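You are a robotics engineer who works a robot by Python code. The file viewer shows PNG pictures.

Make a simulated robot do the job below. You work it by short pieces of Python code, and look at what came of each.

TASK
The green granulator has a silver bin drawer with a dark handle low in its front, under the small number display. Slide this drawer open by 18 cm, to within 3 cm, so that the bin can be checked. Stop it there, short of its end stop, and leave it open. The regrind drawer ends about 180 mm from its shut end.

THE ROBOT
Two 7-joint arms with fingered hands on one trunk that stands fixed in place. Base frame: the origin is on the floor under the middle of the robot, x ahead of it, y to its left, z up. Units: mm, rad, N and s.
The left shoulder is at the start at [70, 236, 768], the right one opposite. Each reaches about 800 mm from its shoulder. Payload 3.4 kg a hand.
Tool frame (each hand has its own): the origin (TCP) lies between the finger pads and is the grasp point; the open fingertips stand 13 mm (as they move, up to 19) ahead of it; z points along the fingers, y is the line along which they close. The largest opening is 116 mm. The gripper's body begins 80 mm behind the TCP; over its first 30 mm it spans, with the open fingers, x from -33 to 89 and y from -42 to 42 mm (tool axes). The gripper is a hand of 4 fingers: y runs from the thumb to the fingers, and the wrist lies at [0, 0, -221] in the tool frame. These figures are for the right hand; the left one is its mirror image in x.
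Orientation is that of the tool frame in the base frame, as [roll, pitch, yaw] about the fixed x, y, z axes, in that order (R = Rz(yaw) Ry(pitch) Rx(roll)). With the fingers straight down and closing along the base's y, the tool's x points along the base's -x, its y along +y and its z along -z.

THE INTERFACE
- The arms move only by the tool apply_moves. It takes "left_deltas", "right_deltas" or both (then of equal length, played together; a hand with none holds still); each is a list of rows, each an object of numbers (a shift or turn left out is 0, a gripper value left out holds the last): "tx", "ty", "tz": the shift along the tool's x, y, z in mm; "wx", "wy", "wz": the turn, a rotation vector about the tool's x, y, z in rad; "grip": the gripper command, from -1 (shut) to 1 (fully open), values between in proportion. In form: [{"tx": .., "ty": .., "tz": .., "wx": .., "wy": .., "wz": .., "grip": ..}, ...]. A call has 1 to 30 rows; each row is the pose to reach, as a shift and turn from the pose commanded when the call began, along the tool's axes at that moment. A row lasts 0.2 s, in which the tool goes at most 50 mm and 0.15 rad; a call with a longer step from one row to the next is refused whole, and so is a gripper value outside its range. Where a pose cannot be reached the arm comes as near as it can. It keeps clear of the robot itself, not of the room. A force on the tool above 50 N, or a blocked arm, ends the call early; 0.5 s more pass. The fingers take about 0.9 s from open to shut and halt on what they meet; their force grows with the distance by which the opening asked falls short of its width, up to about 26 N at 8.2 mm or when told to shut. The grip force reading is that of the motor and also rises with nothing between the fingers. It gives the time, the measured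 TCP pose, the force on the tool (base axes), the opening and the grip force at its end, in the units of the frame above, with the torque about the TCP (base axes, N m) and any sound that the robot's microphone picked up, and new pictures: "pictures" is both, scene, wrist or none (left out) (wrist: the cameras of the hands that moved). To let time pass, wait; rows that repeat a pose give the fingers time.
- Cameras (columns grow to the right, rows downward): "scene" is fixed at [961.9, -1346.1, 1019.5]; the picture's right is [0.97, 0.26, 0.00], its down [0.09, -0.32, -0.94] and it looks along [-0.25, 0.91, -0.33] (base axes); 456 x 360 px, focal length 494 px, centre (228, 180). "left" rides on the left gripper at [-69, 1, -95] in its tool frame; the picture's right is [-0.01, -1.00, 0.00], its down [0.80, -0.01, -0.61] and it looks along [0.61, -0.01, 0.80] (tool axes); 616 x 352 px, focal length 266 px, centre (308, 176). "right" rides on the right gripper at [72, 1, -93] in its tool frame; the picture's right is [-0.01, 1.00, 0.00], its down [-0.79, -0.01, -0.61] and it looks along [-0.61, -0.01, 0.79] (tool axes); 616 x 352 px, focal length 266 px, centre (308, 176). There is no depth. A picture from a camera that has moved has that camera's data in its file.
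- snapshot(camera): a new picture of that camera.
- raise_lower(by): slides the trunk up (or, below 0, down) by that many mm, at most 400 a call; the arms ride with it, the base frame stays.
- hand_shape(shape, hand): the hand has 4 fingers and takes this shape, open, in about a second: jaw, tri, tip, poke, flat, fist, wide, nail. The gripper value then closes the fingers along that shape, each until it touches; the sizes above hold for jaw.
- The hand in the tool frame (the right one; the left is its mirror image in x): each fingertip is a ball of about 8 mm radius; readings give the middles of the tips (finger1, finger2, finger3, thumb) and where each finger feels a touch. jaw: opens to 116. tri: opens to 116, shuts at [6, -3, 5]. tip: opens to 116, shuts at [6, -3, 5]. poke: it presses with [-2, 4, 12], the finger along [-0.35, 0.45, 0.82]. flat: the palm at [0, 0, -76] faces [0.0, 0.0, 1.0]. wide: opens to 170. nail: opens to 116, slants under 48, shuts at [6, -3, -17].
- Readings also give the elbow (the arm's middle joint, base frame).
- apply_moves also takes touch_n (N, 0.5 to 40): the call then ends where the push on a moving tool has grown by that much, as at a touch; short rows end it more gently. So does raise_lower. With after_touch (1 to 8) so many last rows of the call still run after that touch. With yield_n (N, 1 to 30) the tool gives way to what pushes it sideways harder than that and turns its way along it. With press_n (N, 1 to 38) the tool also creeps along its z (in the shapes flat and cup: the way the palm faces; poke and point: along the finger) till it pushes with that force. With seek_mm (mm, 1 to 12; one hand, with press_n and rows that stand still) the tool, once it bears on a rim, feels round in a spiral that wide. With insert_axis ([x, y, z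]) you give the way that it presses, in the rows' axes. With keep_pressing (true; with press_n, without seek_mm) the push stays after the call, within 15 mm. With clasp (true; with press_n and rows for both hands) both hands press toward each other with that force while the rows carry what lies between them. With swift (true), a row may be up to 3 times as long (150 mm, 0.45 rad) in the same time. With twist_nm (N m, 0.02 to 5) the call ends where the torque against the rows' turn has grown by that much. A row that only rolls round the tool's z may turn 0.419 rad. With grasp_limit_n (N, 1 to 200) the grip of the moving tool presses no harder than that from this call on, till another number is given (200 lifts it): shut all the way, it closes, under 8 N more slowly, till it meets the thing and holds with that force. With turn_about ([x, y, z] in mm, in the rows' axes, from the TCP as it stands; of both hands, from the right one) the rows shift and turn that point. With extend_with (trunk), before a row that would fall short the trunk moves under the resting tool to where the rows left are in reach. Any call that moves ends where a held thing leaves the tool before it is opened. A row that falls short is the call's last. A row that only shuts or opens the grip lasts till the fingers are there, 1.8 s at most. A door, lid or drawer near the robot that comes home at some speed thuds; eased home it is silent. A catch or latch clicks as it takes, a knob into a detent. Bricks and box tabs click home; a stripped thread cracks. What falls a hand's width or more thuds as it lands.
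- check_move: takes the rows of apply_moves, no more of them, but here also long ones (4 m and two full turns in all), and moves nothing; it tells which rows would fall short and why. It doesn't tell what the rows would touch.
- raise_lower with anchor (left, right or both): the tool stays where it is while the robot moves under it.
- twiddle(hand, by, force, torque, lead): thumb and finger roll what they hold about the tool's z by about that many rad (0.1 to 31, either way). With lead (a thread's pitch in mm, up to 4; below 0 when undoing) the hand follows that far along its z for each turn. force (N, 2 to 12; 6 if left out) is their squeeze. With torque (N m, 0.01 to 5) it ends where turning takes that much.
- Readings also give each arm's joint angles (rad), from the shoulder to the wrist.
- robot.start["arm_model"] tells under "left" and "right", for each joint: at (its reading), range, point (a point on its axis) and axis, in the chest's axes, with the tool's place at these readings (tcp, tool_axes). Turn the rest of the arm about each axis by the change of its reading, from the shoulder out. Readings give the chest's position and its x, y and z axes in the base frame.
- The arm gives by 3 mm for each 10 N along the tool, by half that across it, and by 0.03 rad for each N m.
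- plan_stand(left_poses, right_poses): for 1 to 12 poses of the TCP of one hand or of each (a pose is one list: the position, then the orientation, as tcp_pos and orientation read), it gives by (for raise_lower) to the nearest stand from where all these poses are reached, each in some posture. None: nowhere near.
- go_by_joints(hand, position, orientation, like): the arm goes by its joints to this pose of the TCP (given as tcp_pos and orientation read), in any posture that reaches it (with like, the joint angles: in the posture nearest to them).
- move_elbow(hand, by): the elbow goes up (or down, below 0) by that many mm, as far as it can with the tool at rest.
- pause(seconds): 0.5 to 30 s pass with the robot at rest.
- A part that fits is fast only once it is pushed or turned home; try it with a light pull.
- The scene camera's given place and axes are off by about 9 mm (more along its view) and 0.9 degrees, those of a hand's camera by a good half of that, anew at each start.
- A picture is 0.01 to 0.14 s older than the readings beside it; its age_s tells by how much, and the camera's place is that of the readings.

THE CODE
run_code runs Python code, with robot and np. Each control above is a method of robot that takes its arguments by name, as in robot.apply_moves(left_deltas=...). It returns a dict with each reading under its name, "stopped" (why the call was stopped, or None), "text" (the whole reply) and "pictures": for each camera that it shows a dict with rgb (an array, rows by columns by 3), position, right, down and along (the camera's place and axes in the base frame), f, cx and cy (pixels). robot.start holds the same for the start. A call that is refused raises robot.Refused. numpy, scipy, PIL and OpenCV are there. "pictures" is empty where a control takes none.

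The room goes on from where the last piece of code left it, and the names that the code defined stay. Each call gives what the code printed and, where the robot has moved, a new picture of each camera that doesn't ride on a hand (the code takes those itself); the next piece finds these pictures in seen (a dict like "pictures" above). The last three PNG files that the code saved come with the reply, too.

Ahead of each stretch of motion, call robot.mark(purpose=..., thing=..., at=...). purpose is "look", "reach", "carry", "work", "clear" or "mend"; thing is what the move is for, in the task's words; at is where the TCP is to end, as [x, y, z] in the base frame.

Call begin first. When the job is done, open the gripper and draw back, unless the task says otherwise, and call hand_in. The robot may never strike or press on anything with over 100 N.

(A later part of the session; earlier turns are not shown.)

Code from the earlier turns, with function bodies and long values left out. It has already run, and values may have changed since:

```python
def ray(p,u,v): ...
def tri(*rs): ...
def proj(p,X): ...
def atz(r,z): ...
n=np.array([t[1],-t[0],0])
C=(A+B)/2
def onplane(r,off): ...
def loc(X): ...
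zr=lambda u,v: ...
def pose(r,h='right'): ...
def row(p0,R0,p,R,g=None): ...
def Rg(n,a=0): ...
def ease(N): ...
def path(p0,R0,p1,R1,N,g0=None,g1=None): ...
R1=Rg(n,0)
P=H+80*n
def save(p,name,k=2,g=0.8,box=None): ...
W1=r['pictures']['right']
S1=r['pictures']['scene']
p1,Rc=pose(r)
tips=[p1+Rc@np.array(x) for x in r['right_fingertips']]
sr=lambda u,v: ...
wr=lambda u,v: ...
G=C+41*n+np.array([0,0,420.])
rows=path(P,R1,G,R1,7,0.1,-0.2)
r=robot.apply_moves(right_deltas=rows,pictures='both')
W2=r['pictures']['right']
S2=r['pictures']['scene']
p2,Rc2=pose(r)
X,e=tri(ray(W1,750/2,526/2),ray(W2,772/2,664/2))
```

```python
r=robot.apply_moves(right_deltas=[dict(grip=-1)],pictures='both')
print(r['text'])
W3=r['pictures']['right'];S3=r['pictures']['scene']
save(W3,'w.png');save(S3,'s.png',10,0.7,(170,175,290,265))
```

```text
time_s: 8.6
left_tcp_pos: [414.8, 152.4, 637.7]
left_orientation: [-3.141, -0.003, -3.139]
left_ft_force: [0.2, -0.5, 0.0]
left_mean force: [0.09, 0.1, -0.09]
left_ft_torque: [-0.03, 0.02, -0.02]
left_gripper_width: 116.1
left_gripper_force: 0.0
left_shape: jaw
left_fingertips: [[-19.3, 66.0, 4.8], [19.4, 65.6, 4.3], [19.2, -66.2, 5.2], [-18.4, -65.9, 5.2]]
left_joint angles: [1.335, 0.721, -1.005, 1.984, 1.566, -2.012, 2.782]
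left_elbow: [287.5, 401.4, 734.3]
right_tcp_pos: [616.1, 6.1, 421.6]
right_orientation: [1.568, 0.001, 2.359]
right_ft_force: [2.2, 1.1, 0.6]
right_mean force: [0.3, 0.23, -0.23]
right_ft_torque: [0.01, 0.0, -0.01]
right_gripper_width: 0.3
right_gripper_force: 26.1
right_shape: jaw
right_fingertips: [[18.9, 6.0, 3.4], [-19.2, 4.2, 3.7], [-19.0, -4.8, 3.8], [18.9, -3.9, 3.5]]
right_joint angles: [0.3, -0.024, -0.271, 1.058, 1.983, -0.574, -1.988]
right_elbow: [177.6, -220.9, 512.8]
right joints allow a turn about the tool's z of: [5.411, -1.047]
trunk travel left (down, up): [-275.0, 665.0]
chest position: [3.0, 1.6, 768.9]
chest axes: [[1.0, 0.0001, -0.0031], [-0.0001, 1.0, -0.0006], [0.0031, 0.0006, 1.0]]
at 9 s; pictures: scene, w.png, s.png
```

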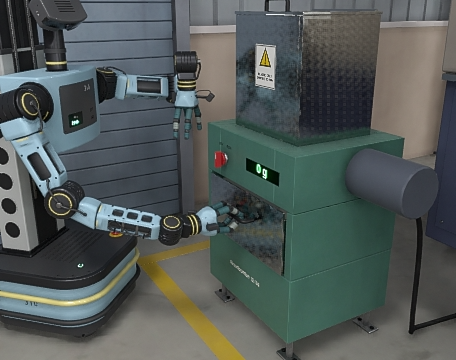

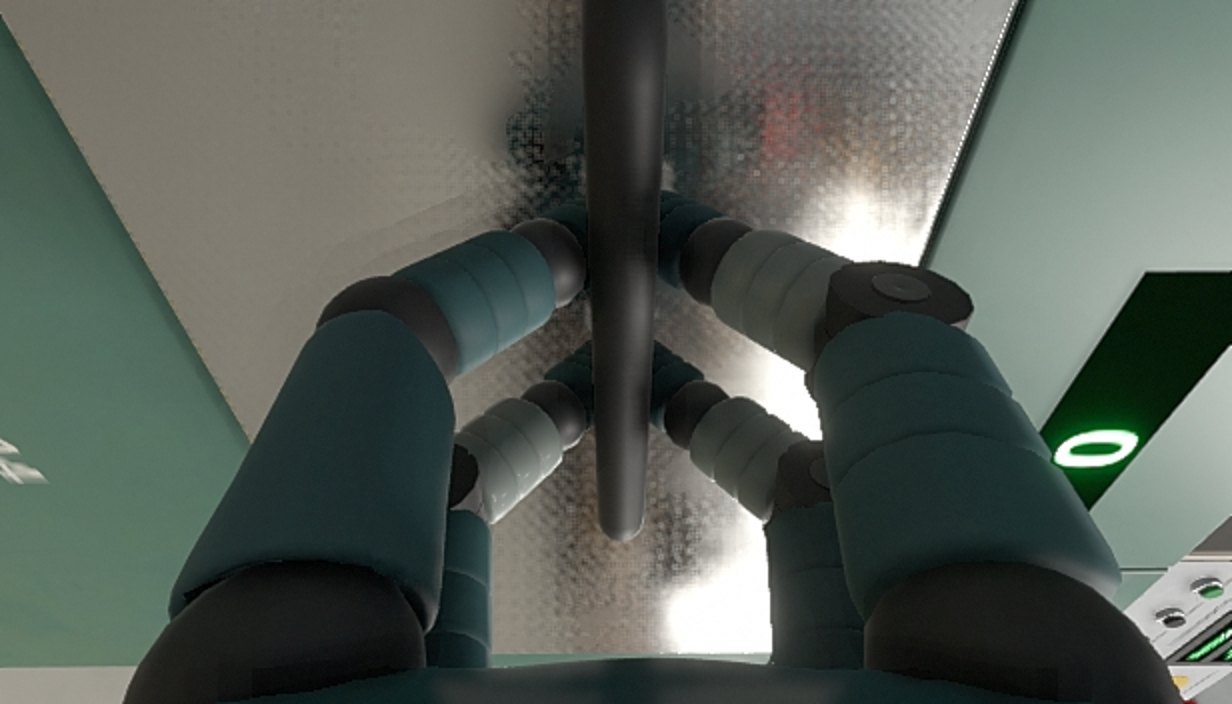

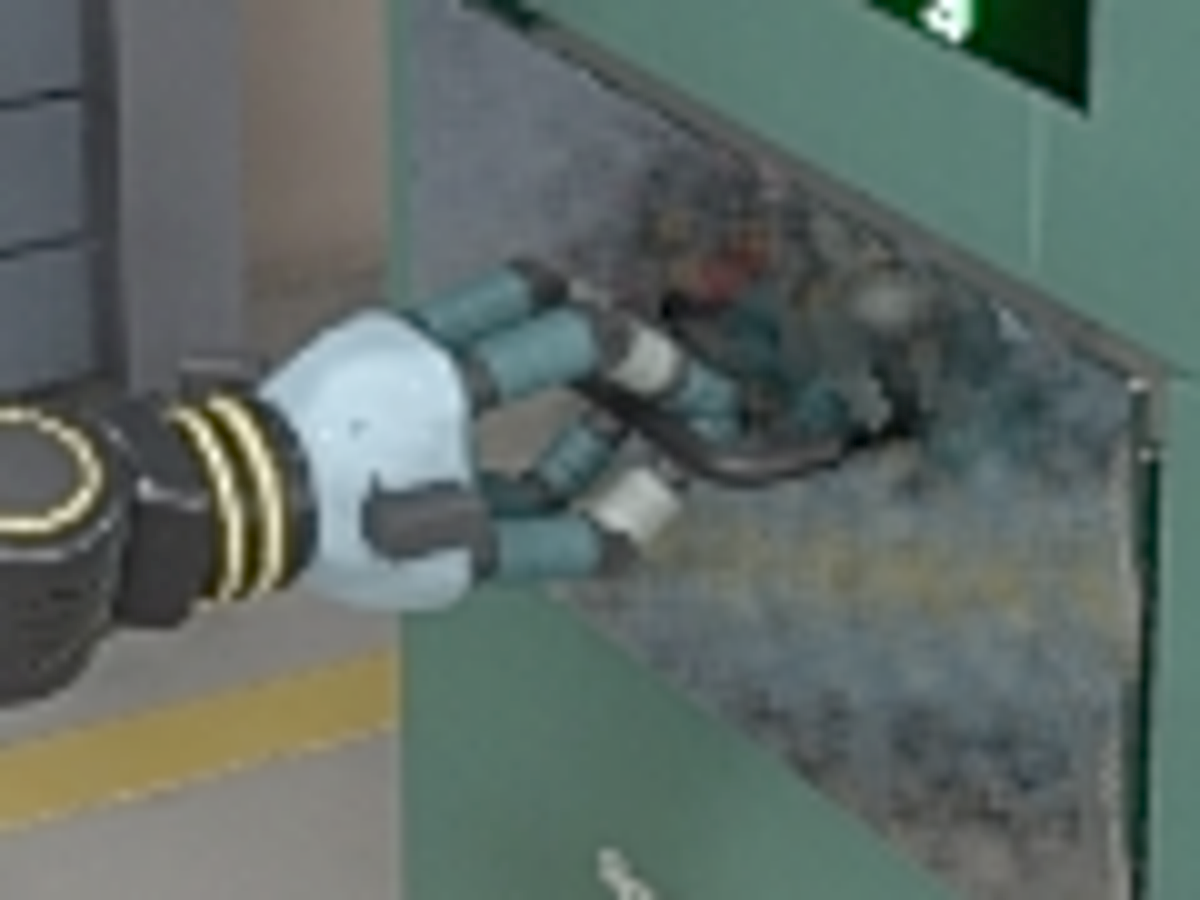

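```python
p3,_=pose(r)
E=G+182*n
robot.mark(purpose='work',thing='silver bin drawer, slide open by 18 cm',at=[float(x) for x in E])
rows=path(G,R1,E,R1,20)
r=robot.apply_moves(right_deltas=rows,pictures='both')
print(r['text'])
p4,_=pose(r);print(loc(p3),loc(p4))
W4=r['pictures']['right'];S4=r['pictures']['scene']
save(W4,'w.png');save(S4,'s.png',6,0.7,(110,150,310,310))
```

```text
time_s: 13.2
left_tcp_pos: [414.1, 152.2, 638.2]
left_orientation: [-3.141, -0.003, -3.141]
left_ft_force: [0.9, 0.1, 0.0]
left_ft_torque: [0.01, -0.01, -0.01]
left_gripper_width: 116.1
left_gripper_force: 0.2
left_shape: jaw
left_fingertips: [[-19.3, 66.0, 4.8], [19.4, 65.6, 4.3], [19.2, -66.2, 5.2], [-18.4, -65.9, 5.2]]
left_joint angles: [1.332, 0.724, -1.007, 1.988, 1.564, -2.011, 2.782]
left_elbow: [288.7, 400.2, 729.9]
right_tcp_pos: [487.2, -121.3, 420.2]
right_orientation: [1.567, 0.002, 2.36]
right_ft_force: [4.4, 1.8, -0.8]
right_ft_torque: [-0.02, -0.08, 0.03]
right_gripper_width: 0.3
right_gripper_force: 26.2
right_shape: jaw
right_fingertips: [[18.9, 6.0, 3.4], [-19.4, 2.8, 2.9], [-18.5, -4.1, 4.6], [18.9, -3.9, 3.5]]
right_joint angles: [-0.223, 0.302, -0.131, 1.639, 2.098, -0.667, -1.899]
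right_elbow: [39.1, -315.6, 505.7]
right joints allow a turn about the tool's z of: [5.236, -1.222]
trunk travel left (down, up): [-275.0, 665.0]
chest position: [1.4, -0.0, 769.1]
chest axes: [[1.0, 0.0, -0.0027], [0.0, 1.0, -0.0002], [0.0027, 0.0002, 1.0]]
[  2.27  40.78 421.6 ] [  0.17 222.   420.2 ]
at 13 s; pictures: scene, w.png, s.png
```

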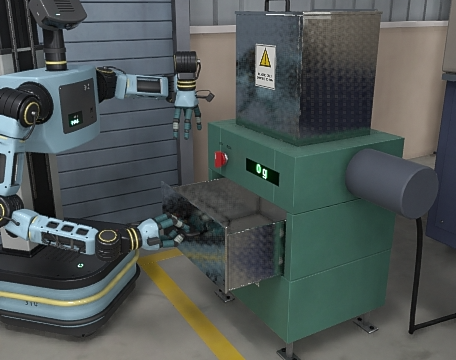

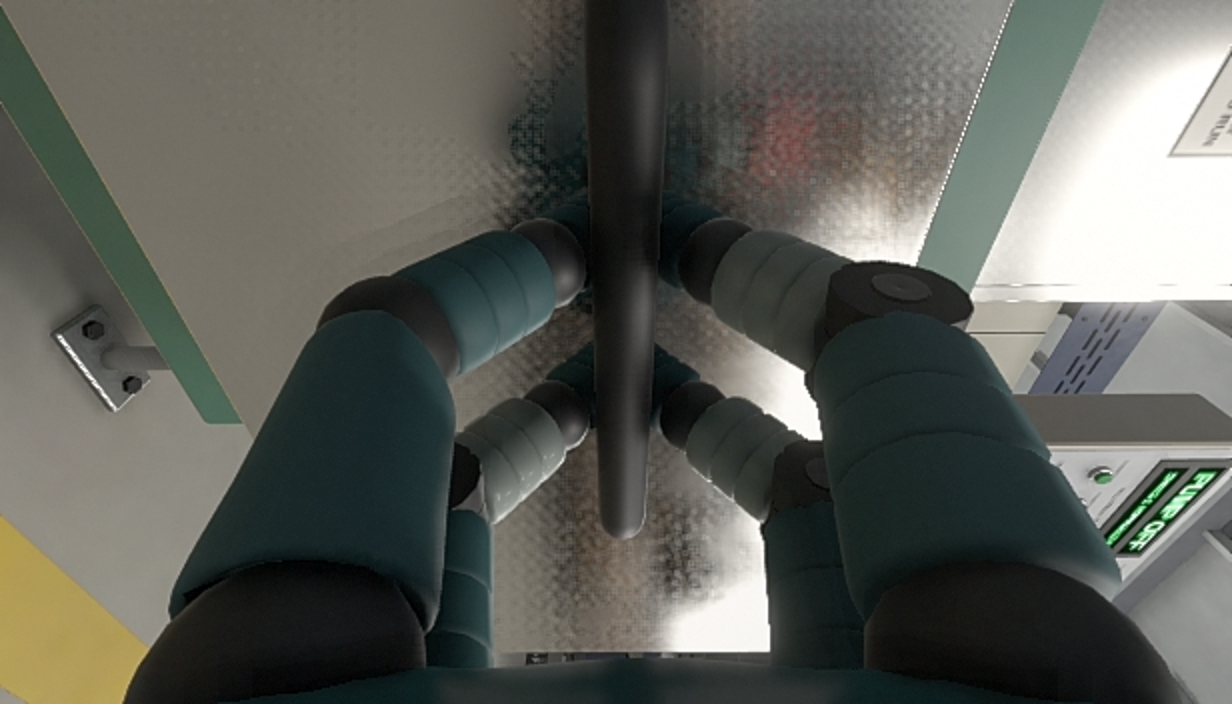

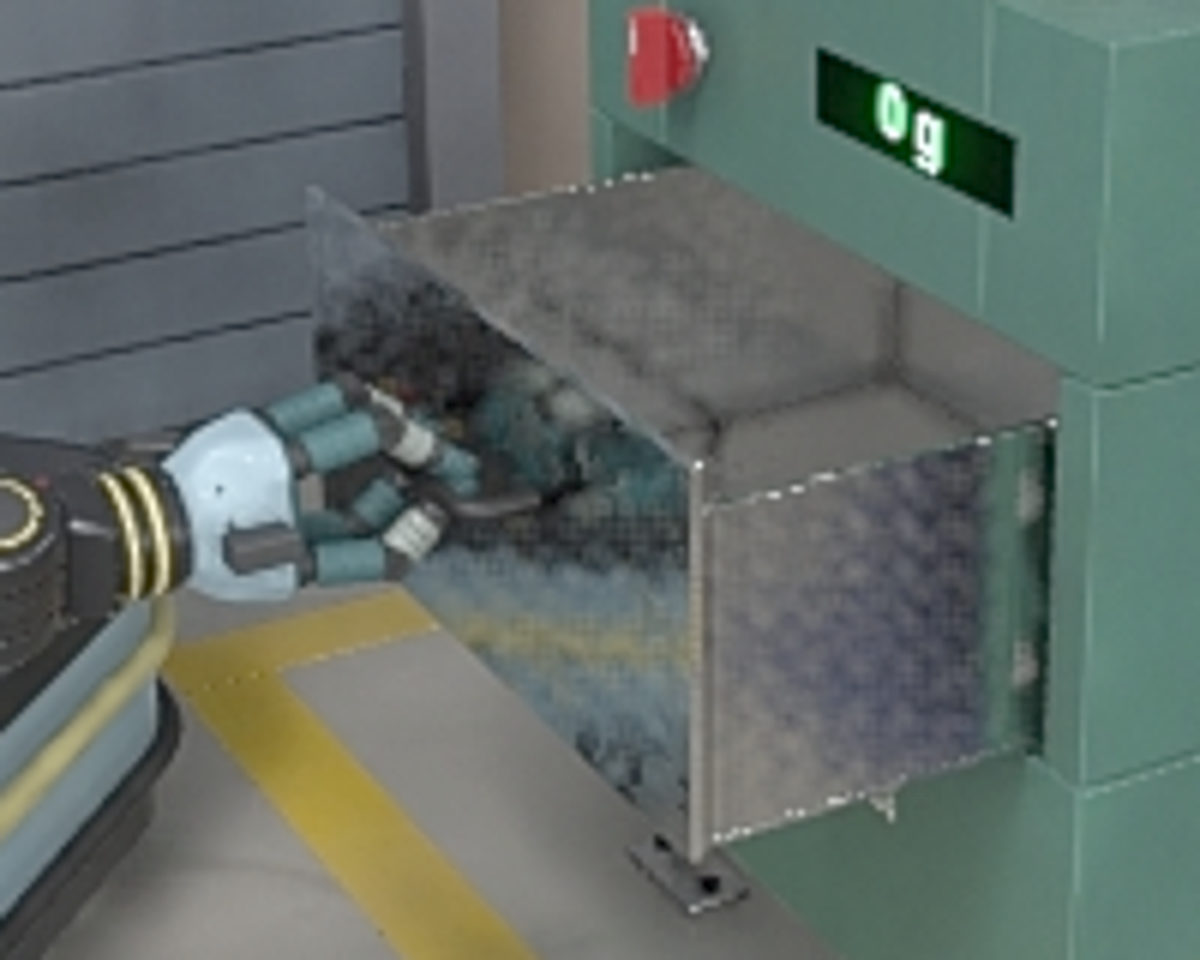

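```python
F=E+75*n
rows=[dict(grip=-0.1)]*3
rows=[dict(grip=g) for g in (-0.6,-0.2,0.0)]+path(E,R1,F,R1,7,0.0,1.0)
ck=robot.check_move(right_deltas=rows);print(ck['text'])
if 'every row is in reach' in ck['text']:
    robot.mark(purpose='clear',thing='dark handle of the silver bin drawer',at=[float(x) for x in F])
    r=robot.apply_moves(right_deltas=rows,pictures='both')
    print(r['text'])
    W5=r['pictures']['right'];S5=r['pictures']['scene']
    save(W5,'w.png');save(S5,'s.png',6,0.7,(110,150,310,310))
```

```text
every row is in reach
right fingertips at the last pose, as now bent (base frame): [[423.0, -159.0, 426.0], [449.0, -187.0, 423.0], [450.0, -186.0, 416.0], [423.0, -159.0, 416.0]]
time_s: 17.9
left_tcp_pos: [413.9, 152.0, 638.4]
left_orientation: [-3.141, -0.003, -3.141]
left_ft_force: [-0.5, 0.6, 0.8]
left_ft_torque: [0.01, -0.01, -0.01]
left_gripper_width: 116.1
left_gripper_force: 0.2
left_shape: jaw
left_fingertips: [[-19.3, 66.0, 4.8], [19.4, 65.6, 4.3], [19.2, -66.2, 5.2], [-18.4, -65.9, 5.2]]
left_joint angles: [1.332, 0.724, -1.007, 1.984, 1.562, -2.011, 2.78]
left_elbow: [288.7, 400.2, 729.9]
right_tcp_pos: [434.1, -175.4, 420.7]
right_orientation: [1.568, 0.003, 2.36]
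right_ft_force: [-0.2, 0.6, 0.6]
right_ft_torque: [0.03, -0.03, 0.04]
right_gripper_width: 115.9
right_gripper_force: 0.1
right_shape: jaw
right_fingertips: [[19.0, 66.1, 5.2], [-18.7, 65.3, 5.0], [-18.8, -67.1, 4.5], [19.5, -65.6, 5.1]]
right_joint angles: [-0.426, 0.349, 0.035, 1.74, 2.175, -0.796, -1.936]
right_elbow: [-9.6, -331.5, 521.2]
right joints allow a turn about the tool's z of: [5.236, -1.222]
trunk travel left (down, up): [-276.0, 664.0]
chest position: [1.2, 0.1, 768.8]
chest axes: [[1.0, 0.0, -0.0018], [0.0, 1.0, 0.0001], [0.0018, -0.0001, 1.0]]
at 18 s; pictures: scene, w.png, s.png
```

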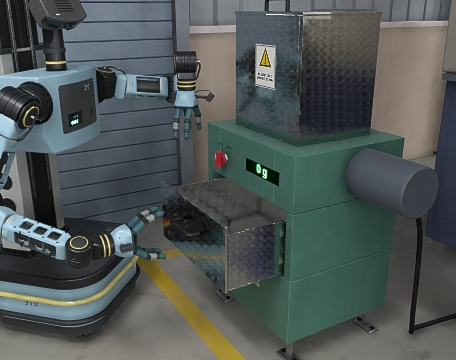

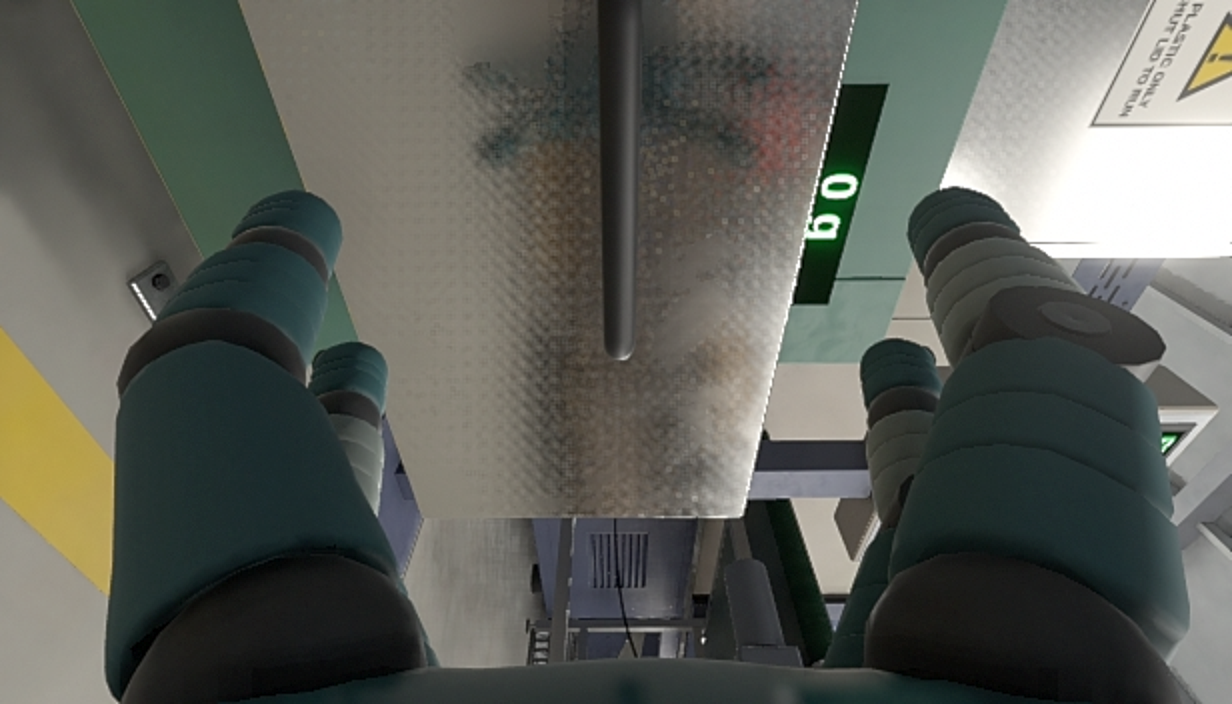

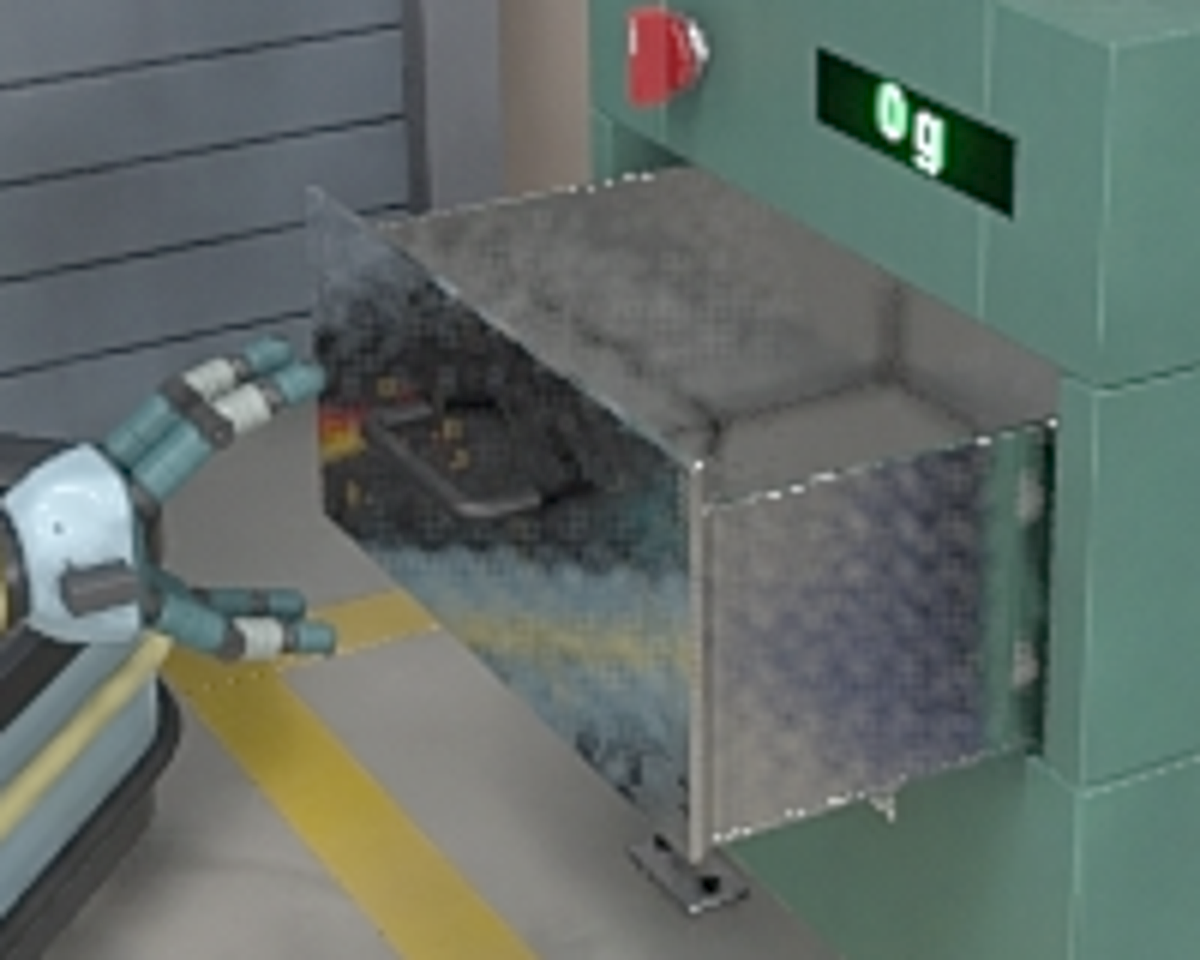

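```python
s5=lambda u,v: ray(S5,110+u/6,150+v/6)
a,_=tri(ray(S1,130+922/6,140+441/6),ray(W1,746/2,506/2))
b,e=tri(s5(697,465),ray(W5,742/2,517/2))
print(loc(a),loc(b),e,'travel',(b-a)@n)
print('scene only',loc(atz(s5(697,465),a[2]))-loc(atz(ray(S1,130+922/6,140+441/6),a[2])))
p=robot.snapshot(camera='scene')['pictures']['scene']
d=np.abs(p['rgb'].astype(float)-S5['rgb'])[175:295,160:290];print(d.mean(),d.max())
```

```text
[210.15  10.39 495.45] [212.5  190.93 496.82] [np.float64(1.5319808360392784), np.float64(1.5319808360391587)] travel 180.5416207983732
scene only [ -0.18 178.67   0.  ]
0.7958974358974359 4.0
at 18 s; pictures: none, as the robot has not moved
```

Request:
hand_in()

```text
Handed in.
```

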